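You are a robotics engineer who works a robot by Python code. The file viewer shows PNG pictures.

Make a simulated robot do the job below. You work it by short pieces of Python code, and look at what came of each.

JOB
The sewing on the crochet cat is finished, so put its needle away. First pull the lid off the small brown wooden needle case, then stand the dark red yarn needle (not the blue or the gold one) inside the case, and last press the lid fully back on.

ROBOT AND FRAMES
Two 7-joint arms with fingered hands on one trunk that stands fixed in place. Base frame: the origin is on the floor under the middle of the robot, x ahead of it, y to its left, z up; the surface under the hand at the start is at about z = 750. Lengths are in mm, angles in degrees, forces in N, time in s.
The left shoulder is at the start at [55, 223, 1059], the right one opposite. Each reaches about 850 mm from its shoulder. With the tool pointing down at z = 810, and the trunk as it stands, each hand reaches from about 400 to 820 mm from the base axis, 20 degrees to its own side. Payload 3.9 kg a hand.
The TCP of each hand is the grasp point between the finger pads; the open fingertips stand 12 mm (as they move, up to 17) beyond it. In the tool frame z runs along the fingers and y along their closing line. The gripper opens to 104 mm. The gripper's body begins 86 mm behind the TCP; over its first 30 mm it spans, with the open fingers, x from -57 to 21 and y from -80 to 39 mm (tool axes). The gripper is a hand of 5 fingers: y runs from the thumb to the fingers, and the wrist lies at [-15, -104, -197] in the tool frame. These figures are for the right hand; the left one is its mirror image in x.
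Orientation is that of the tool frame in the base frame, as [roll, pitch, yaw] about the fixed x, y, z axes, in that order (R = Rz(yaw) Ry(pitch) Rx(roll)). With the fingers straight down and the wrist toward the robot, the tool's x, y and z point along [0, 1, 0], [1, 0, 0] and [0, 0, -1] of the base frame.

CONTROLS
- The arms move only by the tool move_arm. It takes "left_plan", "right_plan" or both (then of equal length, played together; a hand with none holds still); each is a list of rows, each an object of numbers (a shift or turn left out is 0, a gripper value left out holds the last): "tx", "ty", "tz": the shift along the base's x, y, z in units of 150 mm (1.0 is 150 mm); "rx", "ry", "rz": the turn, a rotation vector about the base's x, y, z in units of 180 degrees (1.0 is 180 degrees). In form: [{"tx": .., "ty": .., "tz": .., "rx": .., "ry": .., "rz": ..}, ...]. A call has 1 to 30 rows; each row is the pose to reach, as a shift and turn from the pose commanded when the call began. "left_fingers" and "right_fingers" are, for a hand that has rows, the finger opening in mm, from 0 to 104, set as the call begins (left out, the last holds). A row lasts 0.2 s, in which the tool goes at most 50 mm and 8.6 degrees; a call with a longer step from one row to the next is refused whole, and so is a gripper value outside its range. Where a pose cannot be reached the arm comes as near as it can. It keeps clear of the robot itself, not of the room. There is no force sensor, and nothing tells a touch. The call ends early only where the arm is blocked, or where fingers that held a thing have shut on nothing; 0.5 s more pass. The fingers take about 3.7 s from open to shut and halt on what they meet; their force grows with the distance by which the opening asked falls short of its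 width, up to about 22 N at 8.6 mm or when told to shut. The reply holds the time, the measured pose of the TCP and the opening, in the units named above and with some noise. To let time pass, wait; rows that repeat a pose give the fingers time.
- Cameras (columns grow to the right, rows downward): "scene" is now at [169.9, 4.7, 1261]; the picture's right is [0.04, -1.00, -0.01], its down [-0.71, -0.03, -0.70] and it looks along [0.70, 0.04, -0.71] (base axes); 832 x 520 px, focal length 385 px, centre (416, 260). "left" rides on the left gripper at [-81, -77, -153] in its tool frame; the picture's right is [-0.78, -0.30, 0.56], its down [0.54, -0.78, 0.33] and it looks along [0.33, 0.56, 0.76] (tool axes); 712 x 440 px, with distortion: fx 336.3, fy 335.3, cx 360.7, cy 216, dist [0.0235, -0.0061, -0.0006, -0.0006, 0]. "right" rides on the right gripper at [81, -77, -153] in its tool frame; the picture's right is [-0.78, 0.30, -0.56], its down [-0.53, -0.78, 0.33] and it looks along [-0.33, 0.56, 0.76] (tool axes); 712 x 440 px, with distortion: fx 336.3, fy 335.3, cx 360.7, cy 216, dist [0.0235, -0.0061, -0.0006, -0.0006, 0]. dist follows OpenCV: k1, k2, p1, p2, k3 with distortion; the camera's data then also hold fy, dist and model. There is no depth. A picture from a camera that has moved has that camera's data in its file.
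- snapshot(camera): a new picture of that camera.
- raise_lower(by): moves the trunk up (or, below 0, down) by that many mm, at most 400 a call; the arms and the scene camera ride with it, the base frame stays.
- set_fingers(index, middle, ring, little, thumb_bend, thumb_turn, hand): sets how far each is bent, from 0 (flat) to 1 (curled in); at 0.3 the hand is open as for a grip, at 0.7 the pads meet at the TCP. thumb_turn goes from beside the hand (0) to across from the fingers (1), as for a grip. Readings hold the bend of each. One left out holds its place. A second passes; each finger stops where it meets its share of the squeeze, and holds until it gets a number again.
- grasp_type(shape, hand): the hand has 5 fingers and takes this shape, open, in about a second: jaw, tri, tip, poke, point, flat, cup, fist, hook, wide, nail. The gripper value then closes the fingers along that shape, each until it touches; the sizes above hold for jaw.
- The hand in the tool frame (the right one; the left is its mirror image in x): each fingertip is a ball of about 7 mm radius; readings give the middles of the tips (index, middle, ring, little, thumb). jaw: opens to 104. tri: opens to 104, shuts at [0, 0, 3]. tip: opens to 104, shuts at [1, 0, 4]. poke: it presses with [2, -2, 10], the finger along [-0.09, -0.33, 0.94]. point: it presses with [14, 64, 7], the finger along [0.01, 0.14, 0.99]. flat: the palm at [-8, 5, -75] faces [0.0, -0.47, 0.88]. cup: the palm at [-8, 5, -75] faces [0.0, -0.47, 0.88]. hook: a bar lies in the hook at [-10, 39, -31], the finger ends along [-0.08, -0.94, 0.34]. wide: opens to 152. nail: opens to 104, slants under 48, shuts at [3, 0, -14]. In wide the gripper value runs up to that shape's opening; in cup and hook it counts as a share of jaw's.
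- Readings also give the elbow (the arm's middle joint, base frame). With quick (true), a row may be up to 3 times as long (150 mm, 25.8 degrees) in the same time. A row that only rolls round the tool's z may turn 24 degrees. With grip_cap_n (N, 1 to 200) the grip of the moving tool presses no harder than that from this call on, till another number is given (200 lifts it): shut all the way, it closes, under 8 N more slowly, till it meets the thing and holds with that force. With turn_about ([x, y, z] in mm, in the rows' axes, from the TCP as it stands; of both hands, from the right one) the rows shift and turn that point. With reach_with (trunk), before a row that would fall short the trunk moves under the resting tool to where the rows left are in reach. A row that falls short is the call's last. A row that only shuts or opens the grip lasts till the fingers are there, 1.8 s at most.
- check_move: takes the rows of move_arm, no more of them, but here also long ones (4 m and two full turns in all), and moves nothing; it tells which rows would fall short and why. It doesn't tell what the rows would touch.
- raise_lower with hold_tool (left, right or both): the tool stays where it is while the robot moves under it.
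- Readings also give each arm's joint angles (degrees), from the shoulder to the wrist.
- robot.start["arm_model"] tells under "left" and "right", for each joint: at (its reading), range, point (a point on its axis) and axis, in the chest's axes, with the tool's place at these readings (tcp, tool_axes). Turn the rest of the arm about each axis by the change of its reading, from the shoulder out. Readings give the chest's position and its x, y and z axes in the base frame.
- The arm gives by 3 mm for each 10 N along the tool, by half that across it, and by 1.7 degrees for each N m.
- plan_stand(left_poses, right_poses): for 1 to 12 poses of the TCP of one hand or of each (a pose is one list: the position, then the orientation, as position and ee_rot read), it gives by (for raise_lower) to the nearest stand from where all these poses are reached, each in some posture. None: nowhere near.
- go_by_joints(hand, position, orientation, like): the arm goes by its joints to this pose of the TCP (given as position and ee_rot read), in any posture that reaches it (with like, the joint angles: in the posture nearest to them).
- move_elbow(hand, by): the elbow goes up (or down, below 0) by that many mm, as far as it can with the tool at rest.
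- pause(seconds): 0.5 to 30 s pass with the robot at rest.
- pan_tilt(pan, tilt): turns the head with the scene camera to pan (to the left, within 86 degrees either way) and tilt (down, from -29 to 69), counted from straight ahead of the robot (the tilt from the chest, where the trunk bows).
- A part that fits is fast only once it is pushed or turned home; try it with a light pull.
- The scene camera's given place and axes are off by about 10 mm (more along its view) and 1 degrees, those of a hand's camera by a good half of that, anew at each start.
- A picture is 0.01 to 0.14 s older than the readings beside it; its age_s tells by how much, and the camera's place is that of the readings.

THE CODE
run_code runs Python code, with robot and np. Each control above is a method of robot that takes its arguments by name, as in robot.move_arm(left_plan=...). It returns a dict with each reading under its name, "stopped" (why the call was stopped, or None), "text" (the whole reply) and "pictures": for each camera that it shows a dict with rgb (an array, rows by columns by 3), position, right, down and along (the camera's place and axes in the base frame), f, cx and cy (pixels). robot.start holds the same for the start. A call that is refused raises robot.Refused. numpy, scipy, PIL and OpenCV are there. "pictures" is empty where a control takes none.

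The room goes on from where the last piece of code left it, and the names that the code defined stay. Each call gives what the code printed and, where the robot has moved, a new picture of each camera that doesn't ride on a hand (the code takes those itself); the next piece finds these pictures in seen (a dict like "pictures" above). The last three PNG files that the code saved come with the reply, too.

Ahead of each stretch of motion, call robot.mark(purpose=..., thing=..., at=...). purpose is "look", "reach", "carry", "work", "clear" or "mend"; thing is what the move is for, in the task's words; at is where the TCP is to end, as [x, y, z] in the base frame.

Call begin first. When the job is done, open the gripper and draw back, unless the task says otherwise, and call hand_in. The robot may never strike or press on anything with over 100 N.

Request:
begin()

```text
The code runs in /workdir/runs/start0.
t: 0.0
left_position: [476.5, 247.9, 1028.8]
left_ee_rot: [-180.0, -0.1, 90.1]
left_width: 103.5
left_shape: jaw
left_bend: [0.3, 0.3, 0.3, 0.3, 0.3, 0.97]
left_fingertips: [[-6.0, 58.2, 2.9], [10.8, 59.1, 4.1], [28.4, 60.1, 0.4], [42.8, 56.5, -18.6], [0.1, -58.8, 3.0]]
left_joint angles: [82.4, 47.0, -32.1, 118.2, 64.2, -115.3, 47.4]
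left_elbow: [279.7, 455.0, 1007.4]
right_position: [533.2, -198.5, 1030.5]
right_ee_rot: [-180.0, 0.0, 90.1]
right_width: 103.7
right_shape: jaw
right_bend: [0.3, 0.3, 0.3, 0.3, 0.3, 0.97]
right_fingertips: [[6.4, 58.2, 3.1], [-11.3, 59.1, 3.6], [-27.6, 58.8, 0.4], [-42.7, 57.7, -18.6], [-0.7, -58.9, 2.3]]
right_joint angles: [99.2, 44.0, -57.5, 106.4, -113.5, 101.4, -127.5]
right_elbow: [304.6, -438.6, 1071.0]
trunk travel left (down, up): [-182.0, 209.0]
chest position: [16.3, -0.4, 1063.5]
chest axes: [[0.9874, 0.0004, -0.158], [-0.0004, 1.0, -0.0002], [0.158, 0.0002, 0.9874]]
head pan, tilt: [2.6, 36.1]
at 0 s; pictures: scene
```

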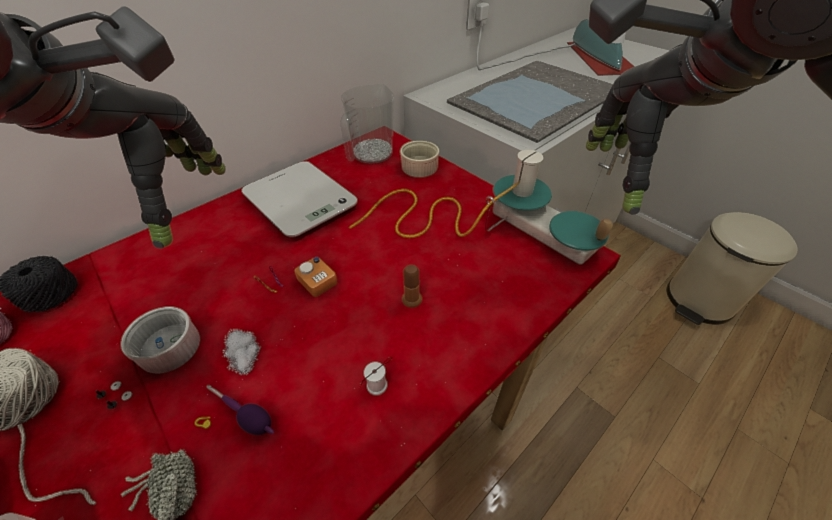

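```python
from PIL import Image
import cv2, json
print(robot.start.keys())
print(robot.start['arm_model'])
P={}
for c in ['scene','left','right']:
    r=robot.snapshot(camera=c)
    P[c]=r['pictures'][c]
    print(c,{k:v for k,v in P[c].items() if k!='rgb'})
def crop(p,box,s,name):
    im=Image.fromarray(np.asarray(p['rgb']).astype(np.uint8)).crop(box)
    im=im.resize((int(im.width*s),int(im.height*s)),Image.BICUBIC); im.save(name)
crop(P['scene'],(230,230,450,340),6,'a.png')
crop(P['left'],(0,0,712,440),2,'b.png')
crop(P['right'],(0,0,712,440),2,'c.png')
```

```text
dict_keys(['stopped', 'text', 't', 'left_position', 'left_ee_rot', 'left_width', 'left_shape', 'left_bend', 'left_fingertips', 'left_joint angles', 'left_elbow', 'right_position', 'right_ee_rot', 'right_width', 'right_shape', 'right_bend', 'right_fingertips', 'right_joint angles', 'right_elbow', 'trunk travel left (down, up)', 'chest position', 'chest axes', 'head pan, tilt', 'pictures', 'arm_model'])
{'left': {'at': [82.45, 47.02, -32.12, 118.21, 64.18, -115.27, 47.38], 'range': [[-66.0, 170.0], [-23.0, 147.0], [-147.0, 147.0], [2.0, 144.0], [-164.0, 164.0], [-115.0, 115.0], [-172.0, 172.0]], 'point': [[37.8, 153.3, 0.4], [37.8, 222.9, 0.4], [104.2, 294.8, -8.2], [269.2, 455.3, -12.7], [297.1, 400.3, 64.6], [321.1, 263.5, 216.2], [360.8, 263.5, 178.1]], 'axis': [[0.0, -1.0, -0.0002], [0.1294, -0.0002, 0.9916], [-0.676, -0.7316, 0.0881], [0.5455, -0.5773, -0.6076], [-0.1169, 0.6655, -0.7372], [-0.5095, -0.6774, -0.5306], [-0.721, -0.0005, 0.6929]], 'slides': [False, False, False, False, False, False, False], 'tcp': [455.6, 248.6, 38.0], 'tool_axes': [[-0.0006, 1.0, 0.0001], [0.9873, 0.0006, 0.1588], [0.1588, 0.0002, -0.9873]]}, 'right': {'at': [99.23, 44.05, -57.53, 106.45, -113.46, 101.38, -127.46], 'range':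 [[-66.0, 170.0], [-23.0, 147.0], [-147.0, 147.0], [2.0, 144.0], [-164.0, 164.0], [-115.0, 115.0], [-172.0, 172.0]], 'point': [[37.8, -153.7, 0.4], [37.8, -223.2, 0.3], [107.5, -291.6, 11.8], [280.0, -438.9, 51.0], [322.6, -373.5, 111.6], [378.2, -213.4, 228.1], [417.9, -213.4, 190.0]], 'axis': [[0.0, -1.0, -0.0002], [0.1623, 0.0002, -0.9867], [0.7092, -0.6953, 0.1165], [-0.5052, -0.386, 0.7719], [0.2707, 0.7784, 0.5664], [-0.5506, 0.6079, -0.5721], [0.7207, 0.0004, -0.6932]], 'slides': [False, False, False, False, False, False, False], 'tcp': [512.6, -198.4, 49.9], 'tool_axes': [[-0.0006, 1.0, -0.0001], [0.9874, 0.0006, 0.1584], [0.1584, 0.0, -0.9874]]}}
scene {'position': array([ 169.9,    4.7, 1261. ]), 'right': array([ 0.0445, -0.999 , -0.0069]), 'down': array([-0.7088, -0.0267, -0.7049]), 'along': array([ 0.704 ,  0.0362, -0.7092]), 'f': 385.0, 'cx': 416.0, 'cy': 260.0, 'age_s': 0.032}
left {'position': array([ 398.4,  168. , 1181.1]), 'right': array([-0.2953, -0.7766, -0.5565]), 'down': array([-0.777 ,  0.5342, -0.3331]), 'along': array([ 0.5559,  0.334 , -0.7611]), 'f': 336.3, 'cx': 360.7, 'cy': 216.0, 'fy': 335.3, 'dist': array([ 0.0235, -0.0061, -0.0006, -0.0006,  0.    ]), 'model': 'radial', 'age_s': 0.029}
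right {'position': array([ 457.1, -115.5, 1184.9]), 'right': array([ 0.2959, -0.7756,  0.5575]), 'down': array([-0.7774, -0.5347, -0.3313]), 'along': array([ 0.5551, -0.3353, -0.7612]), 'f': 336.3, 'cx': 360.7, 'cy': 216.0, 'fy': 335.3, 'dist': array([ 0.0235, -0.0061, -0.0006, -0.0006,  0.    ]), 'model': 'radial', 'age_s': 0.017}
at 0 s; pictures: a.png, b.png, c.png
```

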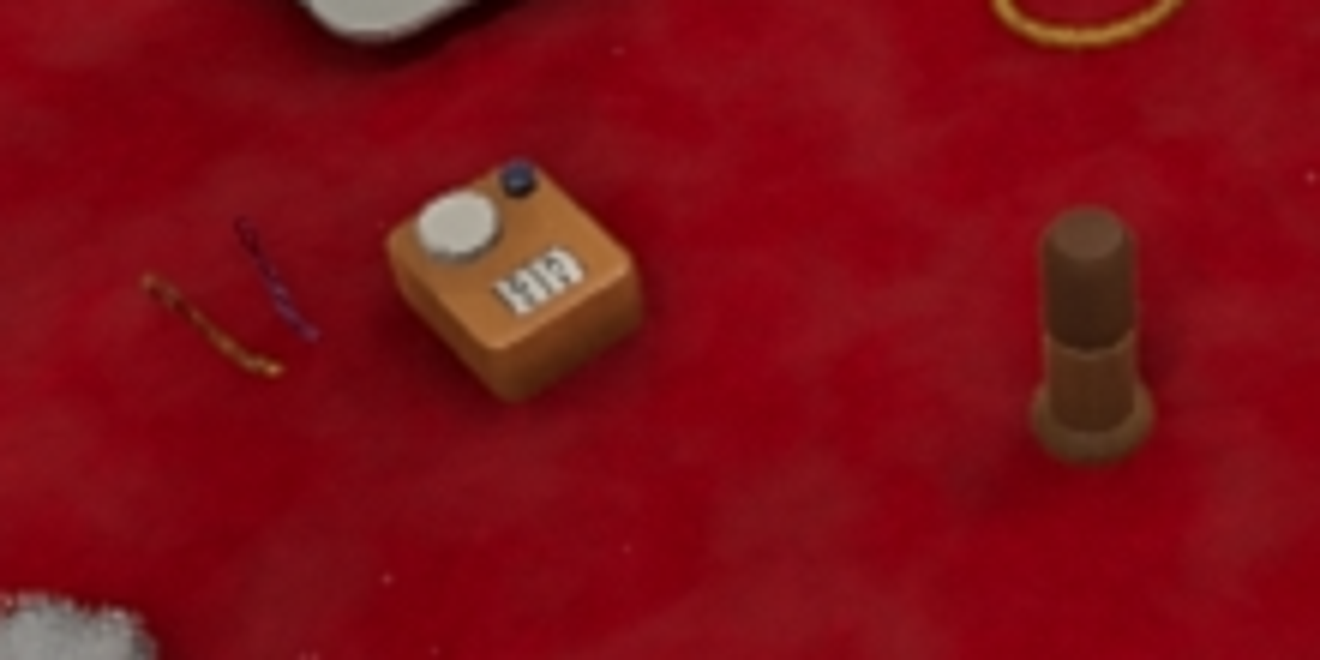

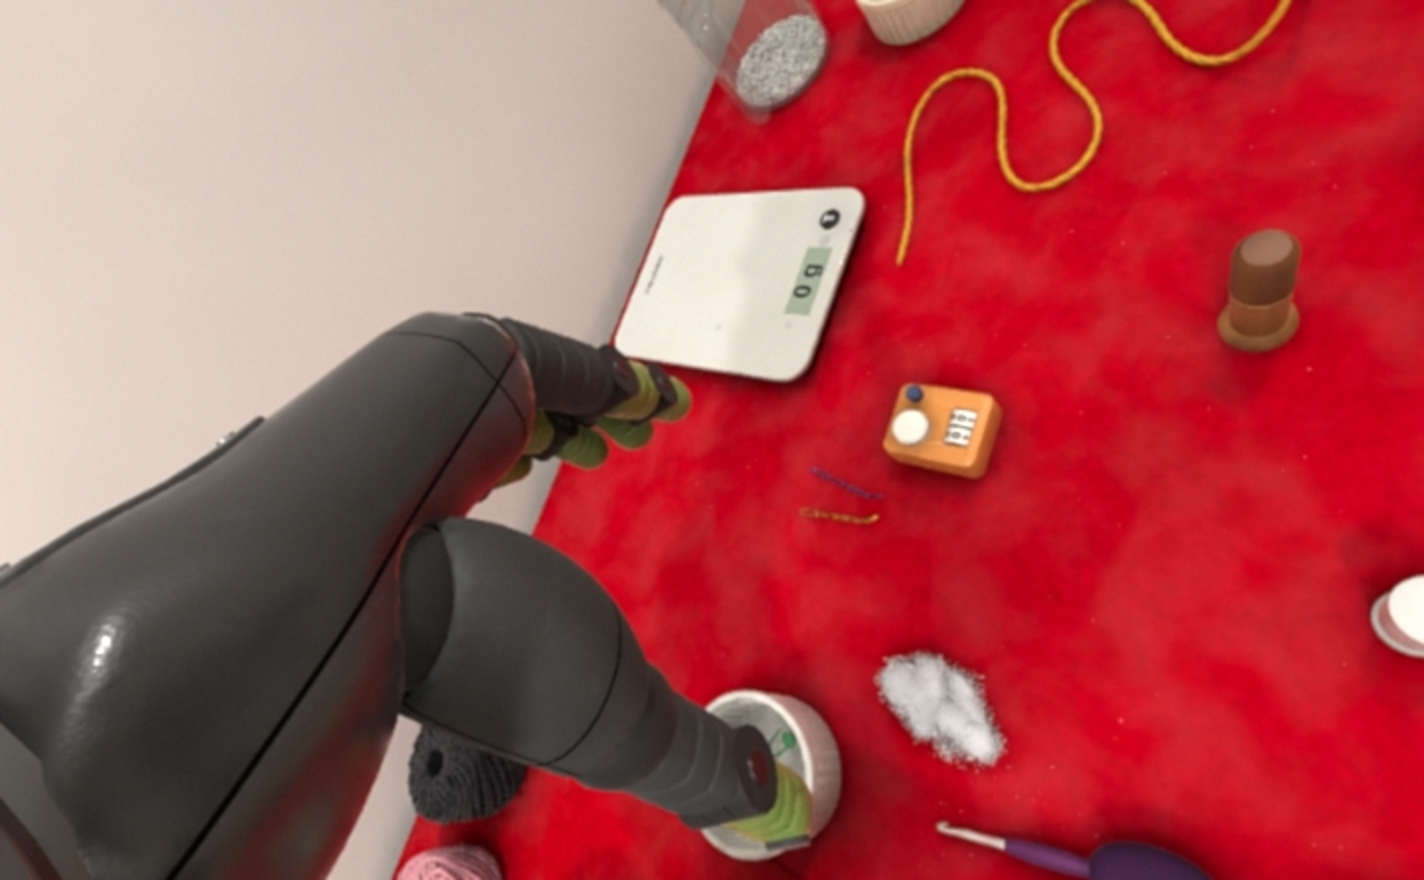

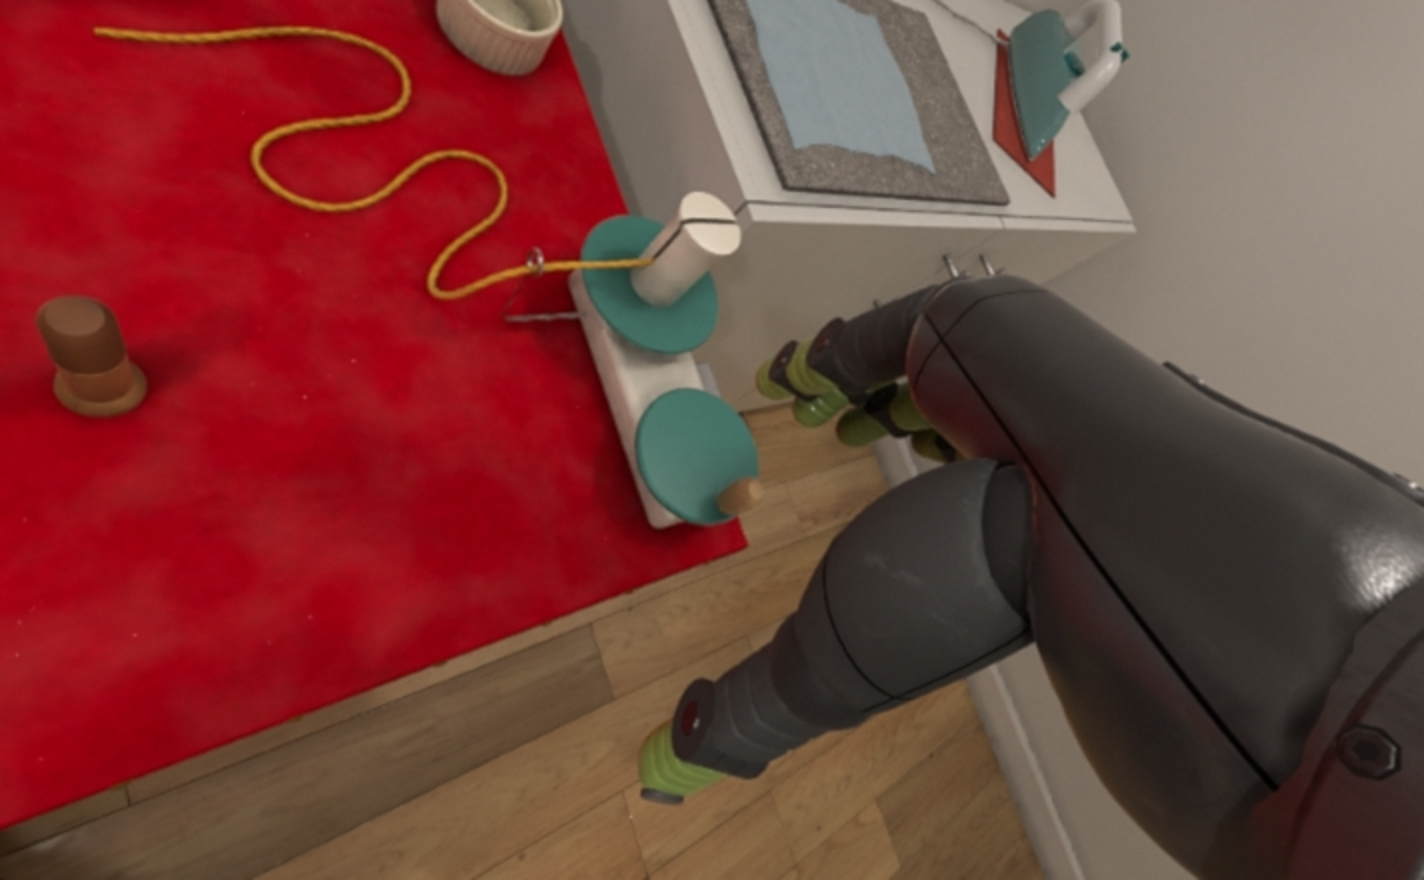

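```python
def avg(cam,n=8):
    ims=[]
    for i in range(n):
        p=robot.snapshot(camera=cam)['pictures'][cam]; ims.append(np.asarray(p['rgb']).astype(float))
    p=dict(p); p['rgb']=np.mean(ims,0); return p
S0=avg('scene'); L0=avg('left'); R0=avg('right')
crop(S0,(340,345,415,410),14,'a.png')
crop(L0,(640,260,712,350),10,'b.png')
crop(S0,(0,0,832,520),2,'c.png')
```

```text
at 0 s; pictures: a.png, b.png, c.png
```

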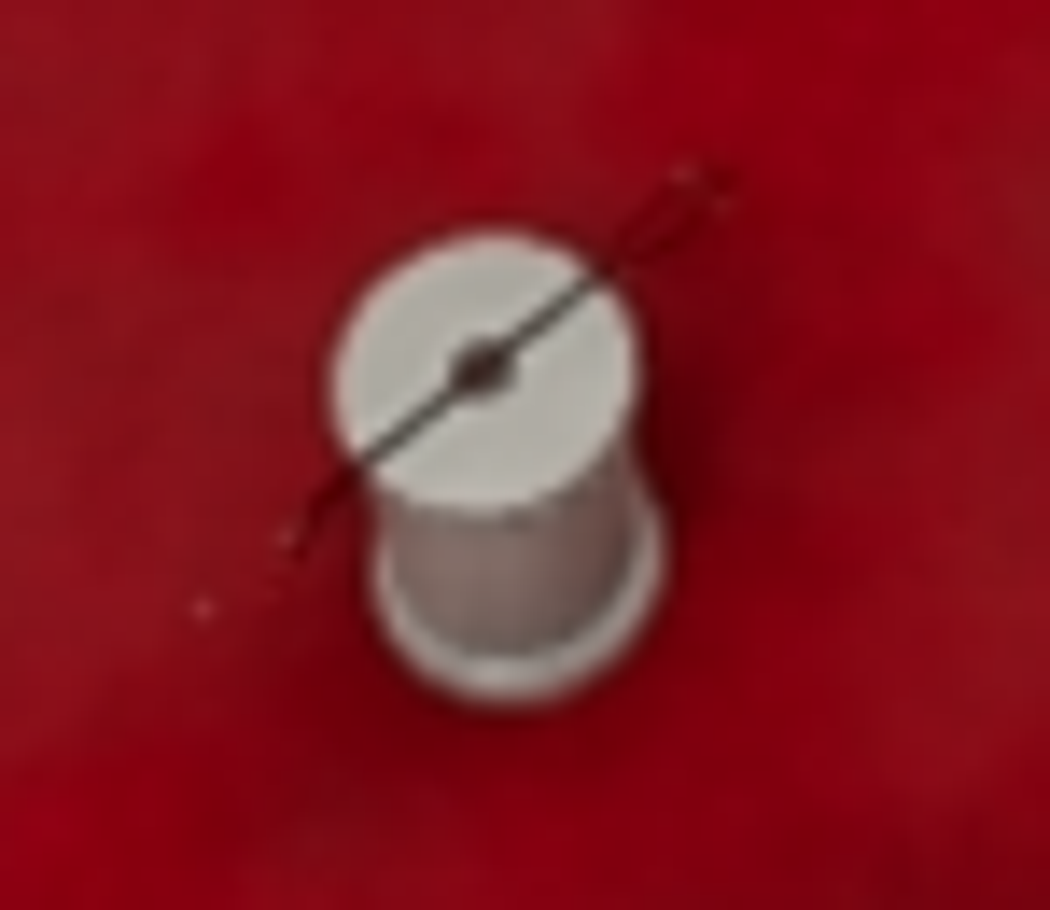

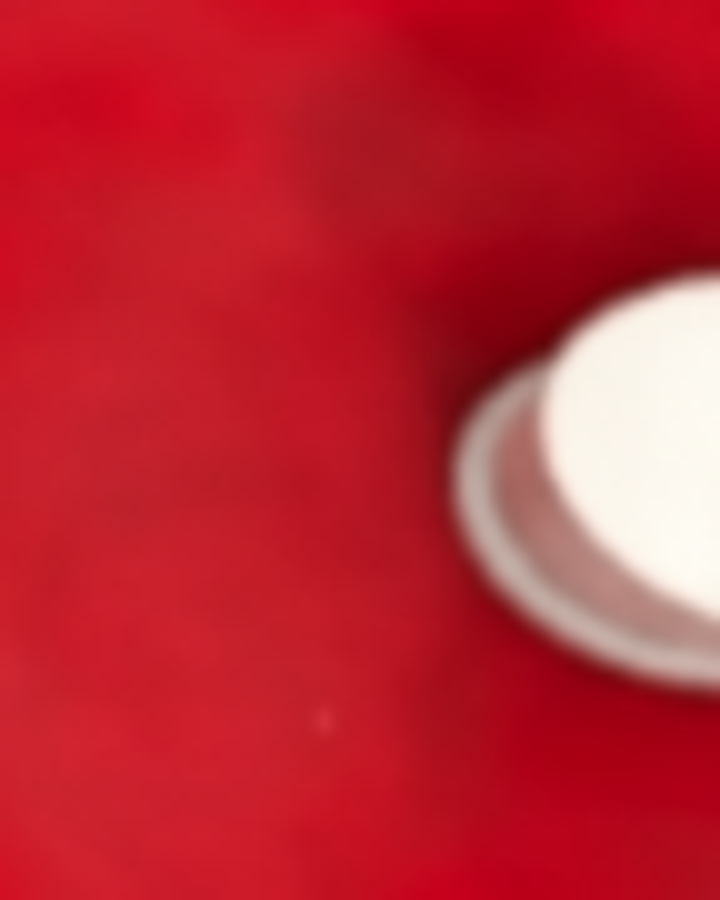

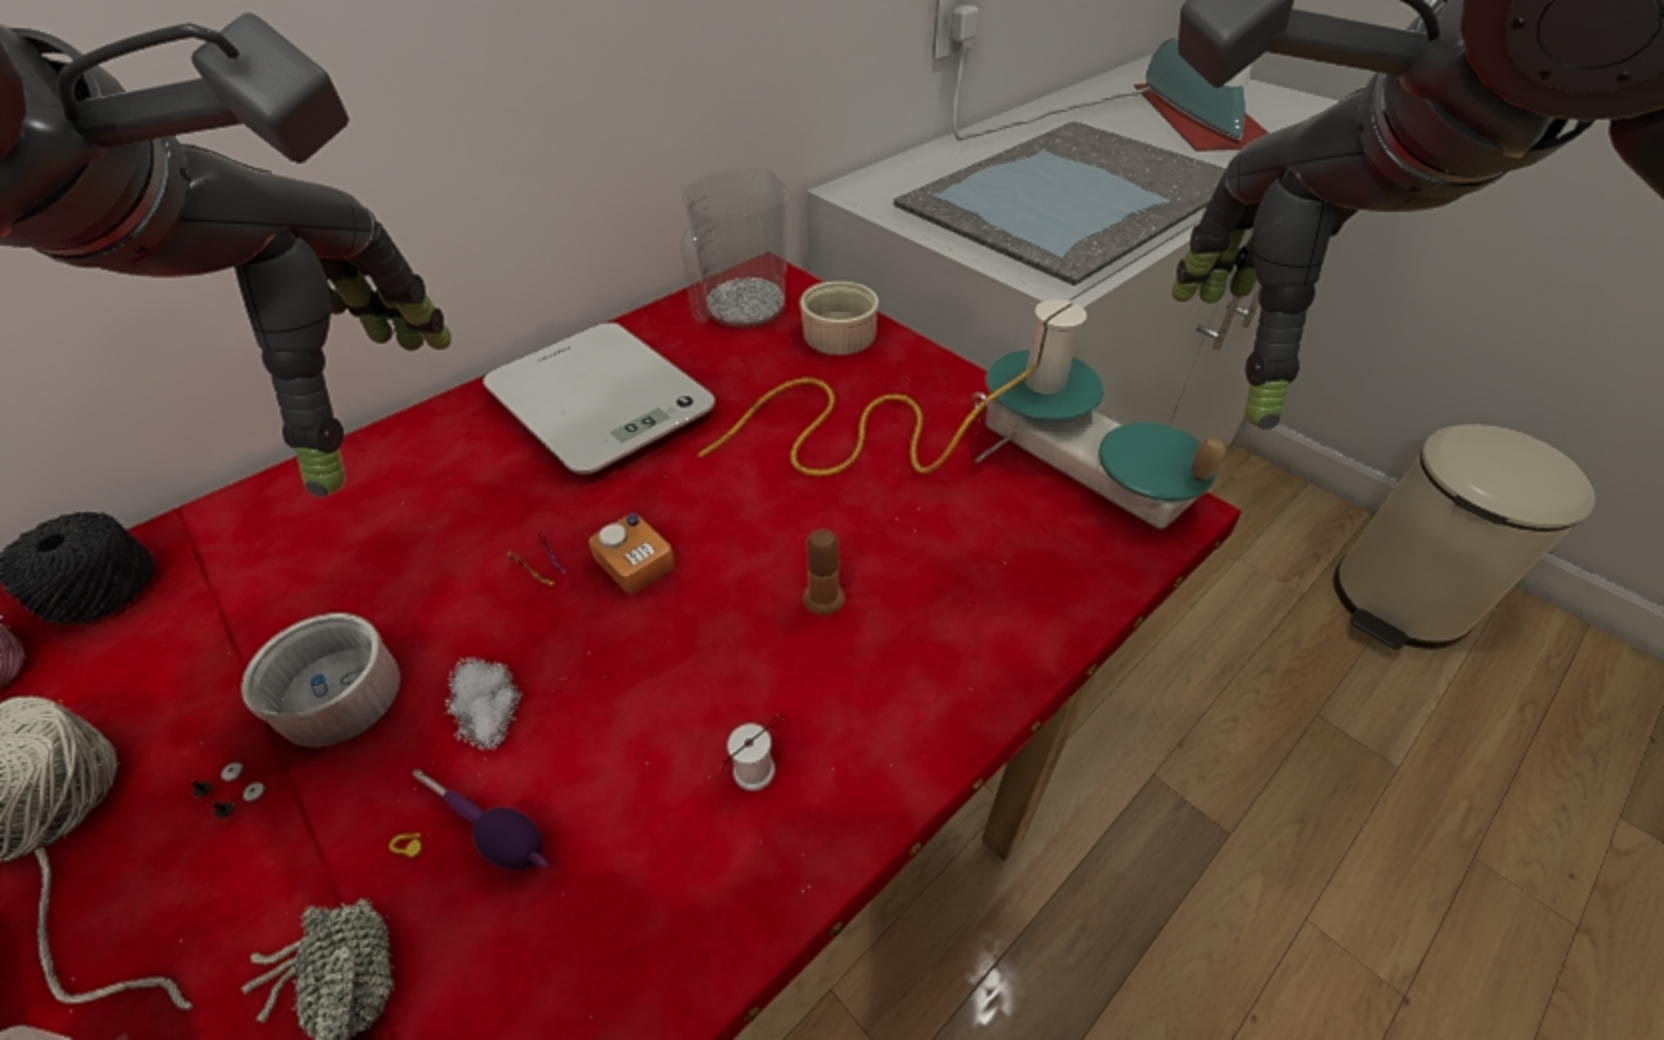

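```python
from scipy.spatial.transform import Rotation as Rot
from scipy.optimize import least_squares
from PIL import ImageDraw
def camR(p):
    M=np.array([p['right'],p['down'],p['along']]).T
    U,_,Vt=np.linalg.svd(M); return U@Vt
def KD(p):
    return np.array([[p['f'],0,p['cx']],[0,p.get('fy',p['f']),p['cy']],[0,0,1.]]), np.array(p.get('dist',np.zeros(5)),float)
def ray(p,uv):
    K,D=KD(p); n=cv2.undistortPoints(np.array([[uv]],float),K,D)[0,0]
    d=camR(p)@np.array([n[0],n[1],1]); return np.array(p['position'],float),d/np.linalg.norm(d)
def onz(p,uv,z):
    o,d=ray(p,uv); return o+d*(z-o[2])/d[2]
def proj(p,X):
    K,D=KD(p); X=np.atleast_2d(np.array(X,float)); Xc=(X-p['position'])@camR(p)
    return cv2.projectPoints(Xc,np.zeros(3),np.zeros(3),K,D)[0][:,0]
def tri(obs):
    A=np.zeros((3,3));b=np.zeros(3);rs=[]
    for p,uv in obs:
        o,d=ray(p,uv);M=np.eye(3)-np.outer(d,d);A+=M;b+=M@o;rs.append((o,M))
    X=np.linalg.solve(A,b);return X,[round(np.linalg.norm(M@(X-o)),1) for o,M in rs]
def gcrop(p,box,s,name,step=10,gain=1.0,pts=None):
    im=Image.fromarray(np.clip(np.asarray(p['rgb'])*gain,0,255).astype(np.uint8)).crop(box)
    im=im.resize((int(im.width*s),int(im.height*s)),Image.BICUBIC); d=ImageDraw.Draw(im)
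    for u in range((box[0]//step+1)*step,box[2],step):
        x=(u-box[0]+.5)*s; d.line([x,0,x,8],fill='cyan'); d.text((x+2,8),str(u),fill='cyan')
    for v in range((box[1]//step+1)*step,box[3],step):
        y=(v-box[1]+.5)*s; d.line([0,y,8,y],fill='cyan'); d.text((10,y-4),str(v),fill='cyan')
    if pts is not None:
        for q in pts:
            x=(q[0]-box[0]+.5)*s;y=(q[1]-box[1]+.5)*s; d.ellipse([x-1.5,y-1.5,x+1.5,y+1.5],fill='cyan')
    if name: im.save(name)
    return im
gcrop(S0,(380,255,445,315),14,'a.png',gain=1.6)
gcrop(L0,(595,105,665,185),12,'b.png',gain=1.2)
gcrop(R0,(5,138,90,218),12,'c.png',gain=1.5)
print(tri([(S0,(411,269)),(L0,(633,123)),(R0,(36,158))]))
print(tri([(S0,(411.7,299)),(L0,(628.7,160)),(R0,(50,191))]))
print(tri([(S0,(349.5,227)),(L0,(449.5,131.5)),(R0,(47.5,15.5))]))
```

```text
(array([572.8435997 ,  30.02841021, 828.64386448]), [np.float64(5.7), np.float64(5.6), np.float64(4.1)])
(array([573.80506971,  30.13656019, 754.02639865]), [np.float64(6.0), np.float64(6.6), np.float64(4.6)])
(array([756.47711717, 165.53640324, 751.03477709]), [np.float64(7.3), np.float64(5.2), np.float64(4.2)])
at 0 s; pictures: a.png, b.png, c.png
```

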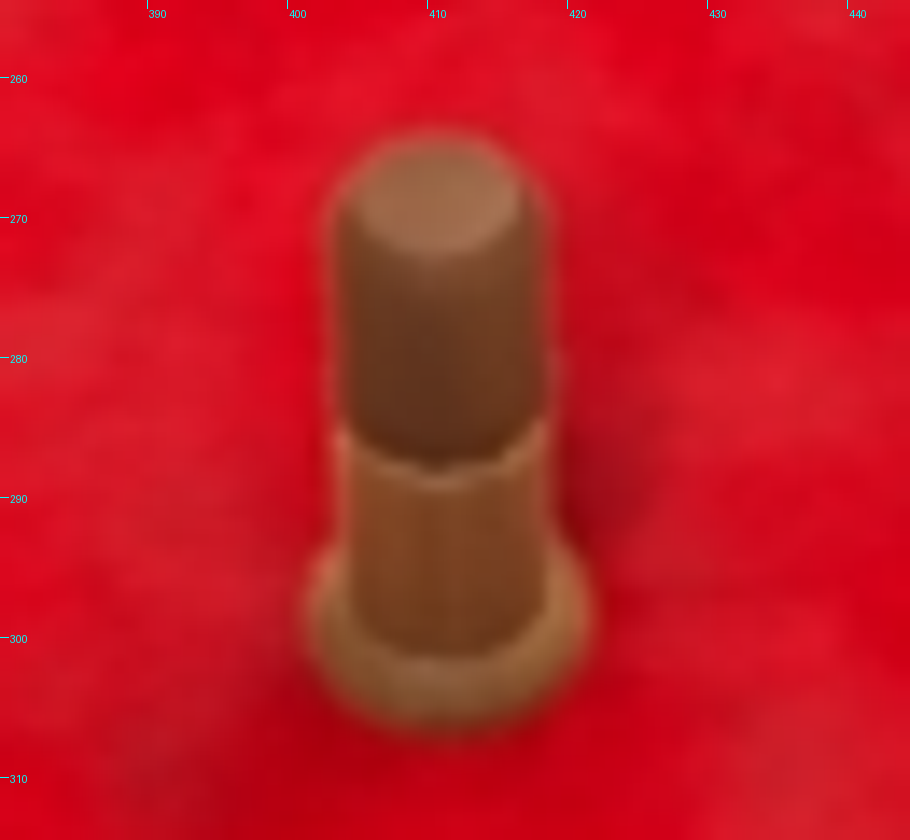

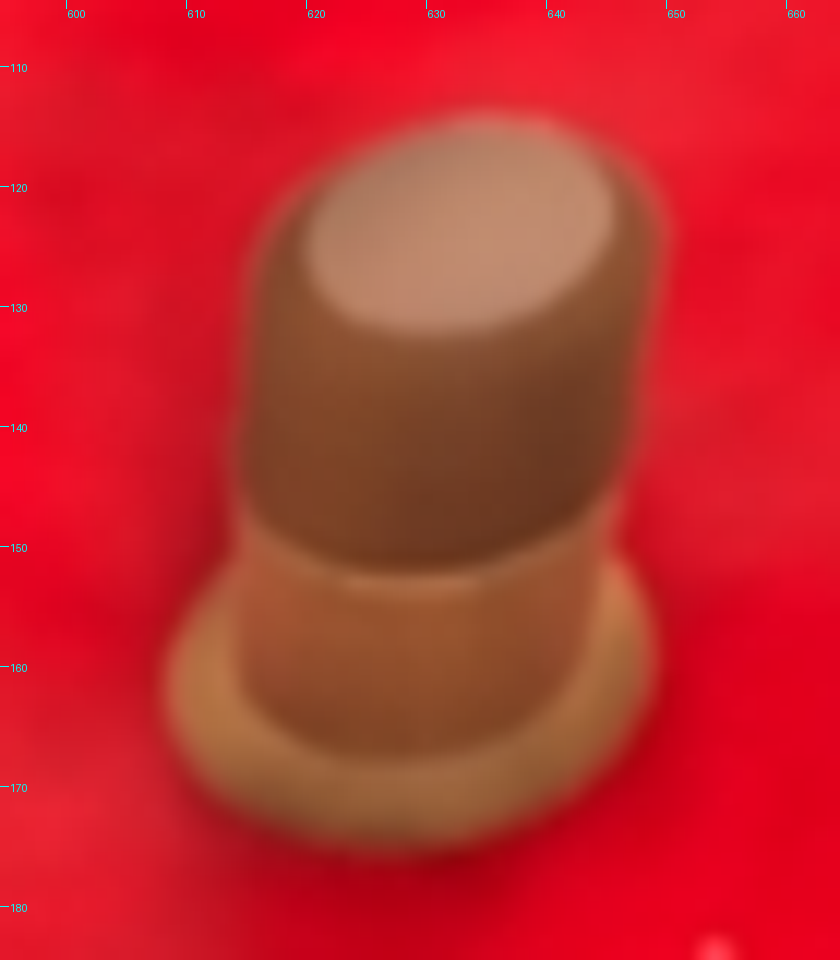

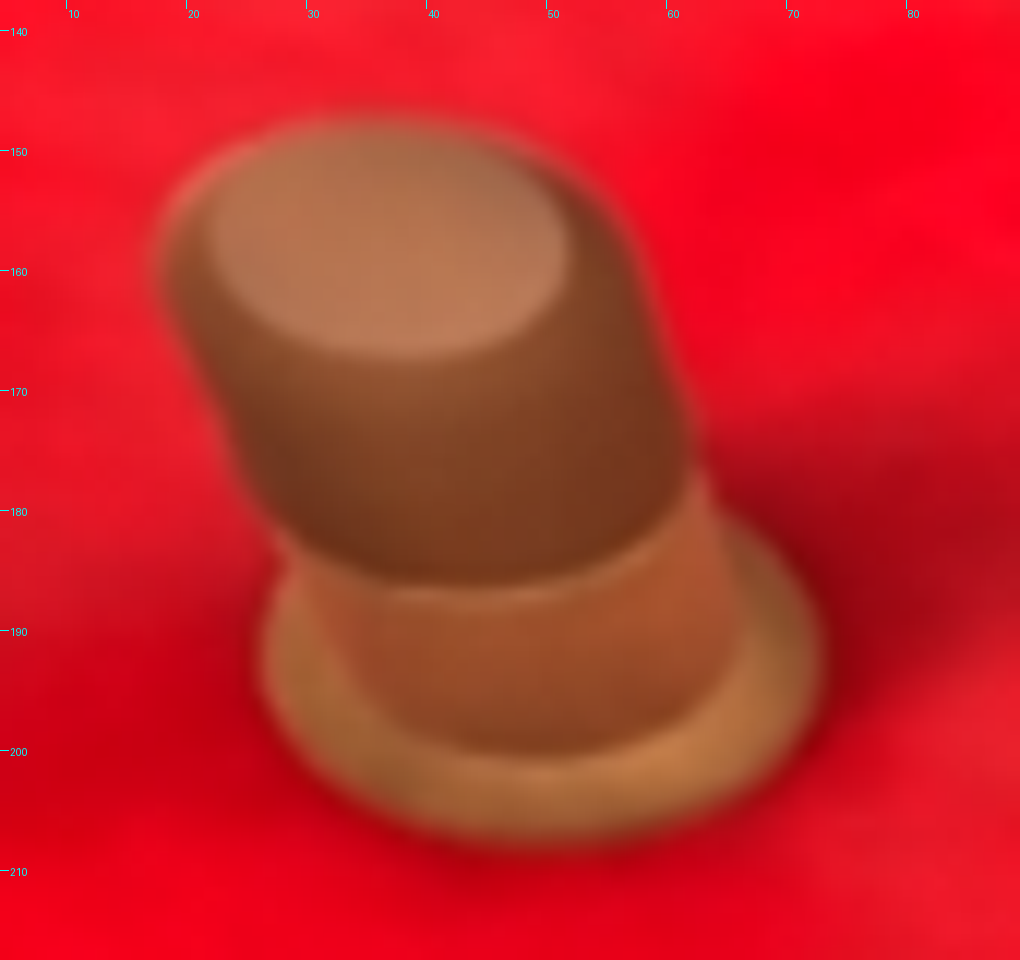

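```python
def avg(cam,n=8):
    ims=[];ps=[];rs=[]
    for i in range(n):
        r=robot.snapshot(camera=cam);p=r['pictures'][cam]; ims.append(np.asarray(p['rgb']).astype(float)); ps.append(p); rs.append(r)
    p=dict(p); p['rgb']=np.mean(ims,0); p['cam']=cam
    p['sd']=np.std([q['position'] for q in ps],0)
    for k in ['position','right','down','along']: p[k]=np.mean([q[k] for q in ps],0)
    p['r']=r
    for h in ['left','right']:
        if h+'_position' in r:
            p[h+'_p']=np.mean([q[h+'_position'] for q in rs],0)
            p[h+'_R']=Rot.from_euler('xyz',[q[h+'_ee_rot'] for q in rs],degrees=True).mean().as_matrix()
            p[h+'_tips']=np.mean([q[h+'_fingertips'] for q in rs],0)
    return p
S0=avg('scene'); L0=avg('left'); R0=avg('right')
print(S0['r']['text']); print(S0['sd'],L0['sd'],R0['sd'])
def ortho(p,x0=300,x1=1050,y0=-350,y1=500,z=750,res=1.0):
    xs=np.arange(x1,x0,-res); ys=np.arange(y1,y0,-res)
    X,Y=np.meshgrid(xs,ys,indexing='ij'); W=np.stack([X.ravel(),Y.ravel(),np.full(X.size,z)],1)
    uv=fproj(p,W).reshape(X.shape+(2,)).astype(np.float32)
    return cv2.remap(np.asarray(p['rgb']).astype(np.float32),uv[...,0],uv[...,1],cv2.INTER_CUBIC),X,Y
def fproj(p,X):
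    Xc=(np.atleast_2d(X)-p['position'])@camR(p); z=np.maximum(Xc[:,2],1e-3)
    x=np.clip(Xc[:,0]/z,-2,2);y=np.clip(Xc[:,1]/z,-2,2)
    k1,k2,p1,p2,k3=p.get('dist',np.zeros(5)); r2=x*x+y*y; f=1+k1*r2+k2*r2*r2
    xd=x*f+2*p1*x*y+p2*(r2+2*x*x); yd=y*f+p1*(r2+2*y*y)+2*p2*x*y
    return np.stack([xd*p['f']+p['cx'],yd*p.get('fy',p['f'])+p['cy']],1)
for p,n in [(S0,'a'),(L0,'b'),(R0,'c')]:
    o,X,Y=ortho(p); Image.fromarray(np.clip(o,0,255).astype(np.uint8)).save(n+'.png')
print(onz(S0,(376.5,384.5),752))
for z in [775,780,785,790]: print(onz(S0,(374.1,370.9),z),onz(S0,(391.7,356.8),z),onz(S0,(360.3,384.3),z))
```

```text
taken
[0. 0. 0.] [5.68434189e-14 0.00000000e+00 2.27373675e-13] [5.68434189e-14 0.00000000e+00 2.27373675e-13]
[425.48759557  75.4048236  752.        ]
[433.81736506  77.88031242 775.        ] [456.76645962  55.47416175 775.        ] [413.32874719  94.09398944 775.        ]
[431.10216583  77.12742855 780.        ] [453.8151586   54.95179383 780.        ] [410.82433621  93.1742982  780.        ]
[428.3869666   76.37454467 785.        ] [450.86385758  54.42942591 785.        ] [408.31992523  92.25460695 785.        ]
[425.67176738  75.6216608  790.        ] [447.91255655  53.90705799 790.        ] [405.81551425  91.3349157  790.        ]
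at 0 s; pictures: a.png, b.png, c.png
```

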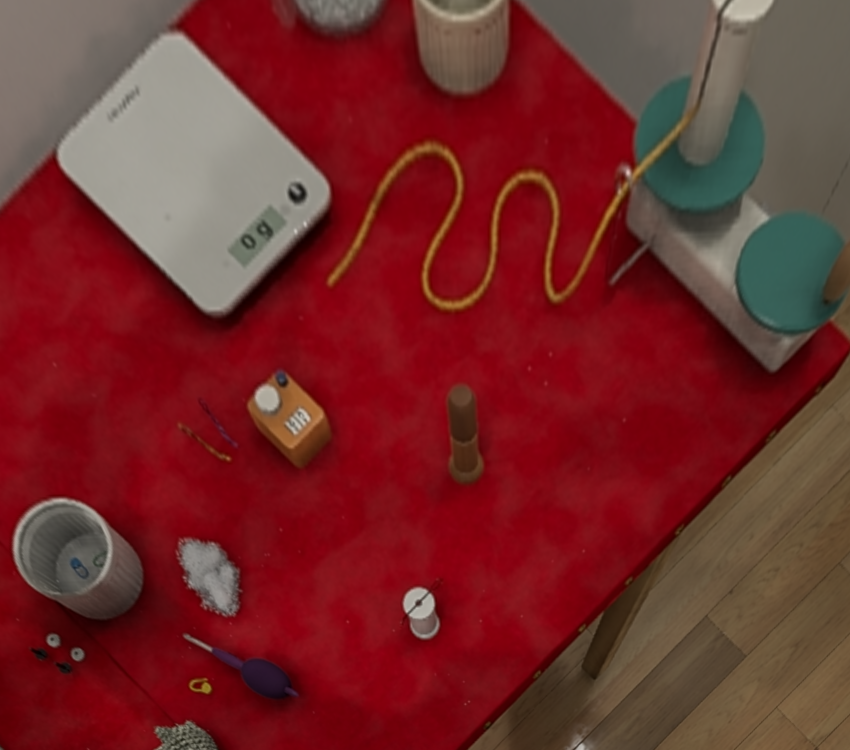

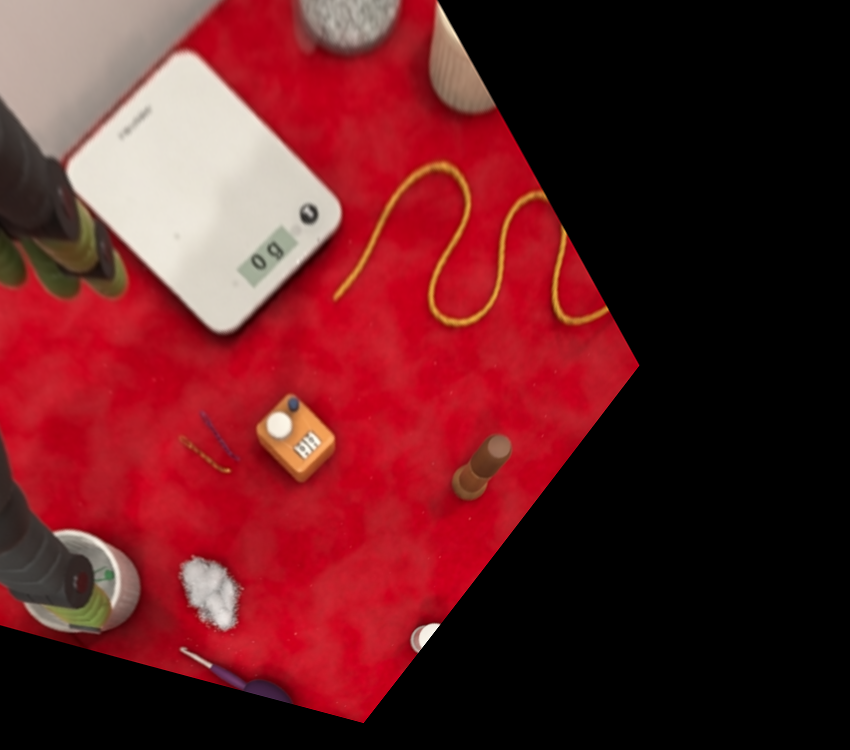

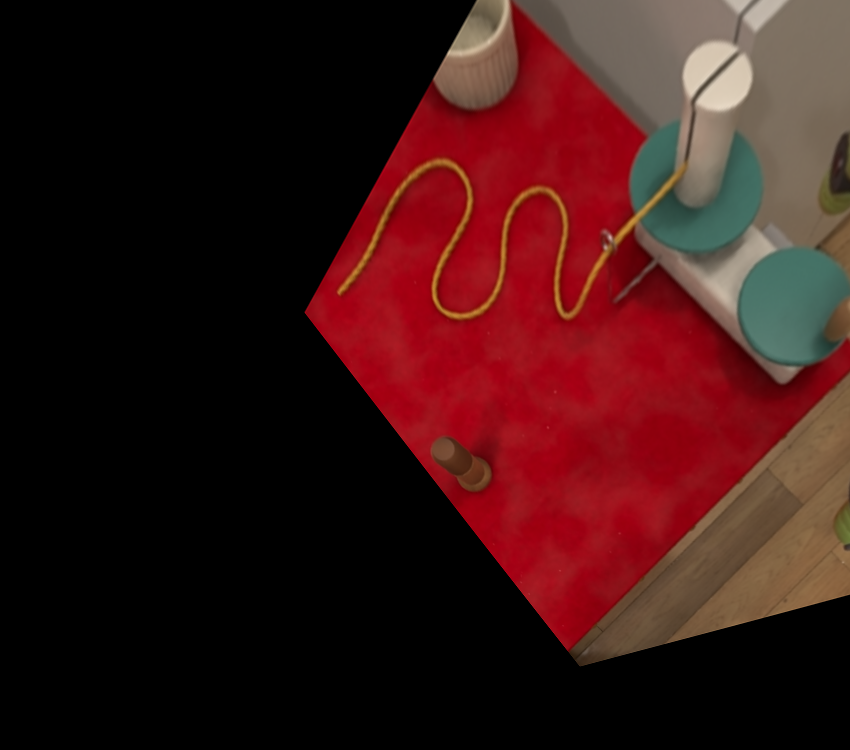

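```python
from scipy import ndimage as ndi
VIEWS={}; MATCH={}; PTS=[]; FIX=[]
CAL={'scene':np.zeros(6),'left':np.zeros(6),'right':np.zeros(6)}; DV={}; ZT=[750.]
def corr(p,c=None,dv=None):
    c=CAL[p['cam']] if c is None else c
    dv=DV.get(p.get('name'),np.zeros(6)) if dv is None else dv
    R=camR(p); q=dict(p); c=c+dv
    q['position']=p['position']+R@c[:3]; R2=R@Rot.from_rotvec(np.radians(c[3:])).as_matrix()
    q['right'],q['down'],q['along']=R2.T; return q
def feat(p):
    q=corr(p); rgb=np.asarray(p['rgb']).astype(np.float32)
    m=((rgb[...,0]>2.6*rgb[...,1])&(rgb[...,0]>60)&(rgb[...,2]>0.75*rgb[...,1])).astype(np.uint8)
    m=cv2.morphologyEx(m,cv2.MORPH_CLOSE,np.ones((3,3),np.uint8)); m[:2]=0;m[-2:]=0;m[:,:2]=0;m[:,-2:]=0
    m=cv2.erode(m,np.ones((9,9),np.uint8))
    lum=np.log(rgb@np.array([.299,.587,.114],np.float32)+5)
    q['rgb']=np.dstack([lum,m,m]).astype(np.float32)
    o,X,Y=ortho(q,x0=200,x1=1050,y0=-350,y1=600,z=ZT[0])
    M=(o[...,1]>0.9).astype(np.float32)
    g=lambda s: ndi.gaussian_filter(o[...,0]*M,s)/np.maximum(ndi.gaussian_filter(M,s),1e-3)
    return ((g(1.5)-g(7))*M).astype(np.float32),M,X,Y,q
def match(a,b,sr=8,h=24,st=28,th=0.7):
    Fa,Ma,X,Y,qa=feat(VIEWS[a]); Fb,Mb,_,_,qb=feat(VIEWS[b]); out=[]
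    for i in range(h+sr,Fa.shape[0]-h-sr,st):
        for j in range(h+sr,Fa.shape[1]-h-sr,st):
            if Ma[i-h:i+h+1,j-h:j+h+1].mean()<0.98 or Mb[i-h:i+h+1,j-h:j+h+1].mean()<0.9: continue
            c=cv2.matchTemplate(Fb[i-h-sr:i+h+sr+1,j-h-sr:j+h+sr+1],Fa[i-h:i+h+1,j-h:j+h+1],cv2.TM_CCOEFF_NORMED)
            k,l=np.unravel_index(c.argmax(),c.shape)
            if c[k,l]<th or k in(0,2*sr) or l in (0,2*sr): continue
            di=k-sr+0.5*(c[k-1,l]-c[k+1,l])/(c[k-1,l]-2*c[k,l]+c[k+1,l]); dj=l-sr+0.5*(c[k,l-1]-c[k,l+1])/(c[k,l-1]-2*c[k,l]+c[k,l+1])
            out.append(np.r_[fproj(qa,[X[i,j],Y[i,j],ZT[0]])[0],fproj(qb,[X[i,j]-di,Y[i,j]-dj,ZT[0]])[0]])
    if out: MATCH[(a,b)]=np.array(out)
    return len(out)
def addview(n,p): p['name']=n; VIEWS[n]=p
def nrm(p,uv):
    K,D=KD(p); n=cv2.undistortPoints(np.array(uv,float).reshape(-1,1,2),K,D)[:,0]; return np.c_[n,np.ones(len(n))]
def BA(verbose=True):
    cams=['scene','left','right']; vn=list(VIEWS)
    N={k:(nrm(VIEWS[k[0]],m[:,:2]),nrm(VIEWS[k[1]],m[:,2:])) for k,m in MATCH.items()}
    sig={'scene':np.array([7,7,10,.8,.8,.8]),'left':np.array([4,4,6,.5,.5,.5]),'right':np.array([4,4,6,.5,.5,.5])}
    sv=np.array([.4,.4,.4,.08,.08,.08])
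    def res(x,split=False):
        C={c:x[6*i:6*i+6] for i,c in enumerate(cams)}; z=x[18]
        Q={n:corr(VIEWS[n],C[VIEWS[n]['cam']],x[19+6*i:25+6*i]) for i,n in enumerate(vn)}
        RR={n:camR(q) for n,q in Q.items()}
        r=[C[c]/sig[c] for c in cams]+[[(z-750)/4],x[19:]/np.tile(sv,len(vn))]; d={}
        for (a,b),(na,nb) in N.items():
            w=[]
            for n,nn in((a,na),(b,nb)):
                dd=nn@RR[n].T;o=Q[n]['position'];w.append(o[:2]+dd[:,:2]*((z-o[2])/dd[:,2:3]))
            e=(w[0]-w[1]).ravel(); d[(a,b)]=e; e=e/0.7; r.append(np.sign(e)*np.sqrt(2*np.log1p(e*e/2)))
        for k,(obs,s) in enumerate(PTS):
            X,_=tri([(Q[n],uv) for n,uv in obs]); e=np.concatenate([fproj(Q[n],X)[0]-uv for n,uv in obs]); d[('pt',k)]=e; r.append(e/s)
        for k,(n,X,uv,s) in enumerate(FIX):
            e=fproj(Q[n],X)[0]-uv; d[('fix',k)]=e; r.append(e/s)
        return d if split else np.concatenate(r)
    x0=np.concatenate([CAL[c] for c in cams]+[ZT]+[DV.get(n,np.zeros(6)) for n in vn])
    s=least_squares(res,x0); x=s.x; sd=np.sqrt(np.diag(np.linalg.inv(s.jac.T@s.jac)))
    for i,c in enumerate(cams): CAL[c]=x[6*i:6*i+6]
    ZT[0]=x[18]
    for i,n in enumerate(vn): DV[n]=x[19+6*i:25+6*i]
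    if verbose:
        for i,c in enumerate(cams): print(c,CAL[c].round(2),sd[6*i:6*i+6].round(2))
        print('z',round(x[18],2),round(sd[18],2)); print({k:(len(e)//2,round(float(np.median(abs(e))),2)) for k,e in res(x,True).items()})
np.set_printoptions(suppress=True,precision=2,linewidth=160)
addview('S0',S0);addview('L0',L0);addview('R0',R0)
for a,b in [('S0','L0'),('S0','R0'),('L0','R0')]: print(match(a,b,sr=24))
PTS.append(([('S0',(410.7,268.5)),('L0',(632.8,123.2)),('R0',(36.8,157.4))],0.5))
BA()
for a,b in [('S0','L0'),('S0','R0'),('L0','R0')]: print(match(a,b))
BA()
def T(obs): return tri([(corr(VIEWS[n]),uv) for n,uv in obs])
print(T(PTS[0][0]))
q=corr(S0)
print(onz(q,(376.5,384.5),ZT[0]+2))
for z in [785,790]: print(onz(q,(374.1,370.9),z),onz(q,(391.7,356.8),z),onz(q,(360.3,384.3),z))
def pose(r,h): return np.array(r[h+'_position'],float),Rot.from_euler('xyz',r[h+'_ee_rot'],degrees=True).as_matrix()
def tipsW(r,h):
    p,R=pose(r,h); return p+np.array(r[h+'_fingertips'])@R.T
st=robot.start
gcrop(S0,(100,90,700,270),2.5,'a.png',step=50,gain=1.4,pts=fproj(q,np.r_[tipsW(st,'left'),tipsW(st,'right')]))
gcrop(L0,(230,150,450,440),3.5,'b.png',step=20,gain=1.3,pts=fproj(corr(L0),tipsW(st,'left')))
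gcrop(R0,(290,140,510,430),3.5,'c.png',step=20,gain=1.5,pts=fproj(corr(R0),tipsW(st,'right')))
```

```text
96
58
18
scene [  0.3   -3.46 -11.64  -1.14   0.24   0.29] [3.07 2.52 4.62 0.12 0.24 0.24]
left [ 0.8  -5.    3.1  -0.56  0.17 -0.11] [3.15 2.85 3.18 0.21 0.18 0.26]
right [-4.49  2.06 -3.98 -0.05 -0.25 -0.02] [3.22 2.86 3.14 0.23 0.21 0.26]
z 749.55 3.69
{('S0', 'L0'): (96, 0.16), ('S0', 'R0'): (58, 0.11), ('L0', 'R0'): (18, 0.1), ('pt', 0): (3, 0.13)}
92
62
19
scene [  0.37  -3.29 -11.68  -1.16   0.18   0.33] [3.06 2.52 4.62 0.12 0.24 0.24]
left [ 0.58 -5.02  3.   -0.62  0.15 -0.05] [3.15 2.84 3.17 0.21 0.18 0.26]
right [-4.43  2.16 -3.77 -0.06 -0.37  0.01] [3.22 2.86 3.14 0.23 0.21 0.26]
z 749.49 3.69
{('S0', 'L0'): (92, 0.13), ('S0', 'R0'): (62, 0.09), ('L0', 'R0'): (19, 0.11), ('pt', 0): (3, 0.13)}
(array([568.16,  31.5 , 828.41]), [np.float64(0.2), np.float64(0.1), np.float64(0.2)])
[412.41  74.41 751.49]
[415.94  75.31 785.  ] [438.25  52.93 785.  ] [395.95  91.57 785.  ]
[413.35  74.58 790.  ] [435.44  52.42 790.  ] [393.57  90.67 790.  ]
at 0 s; pictures: a.png, b.png, c.png
```

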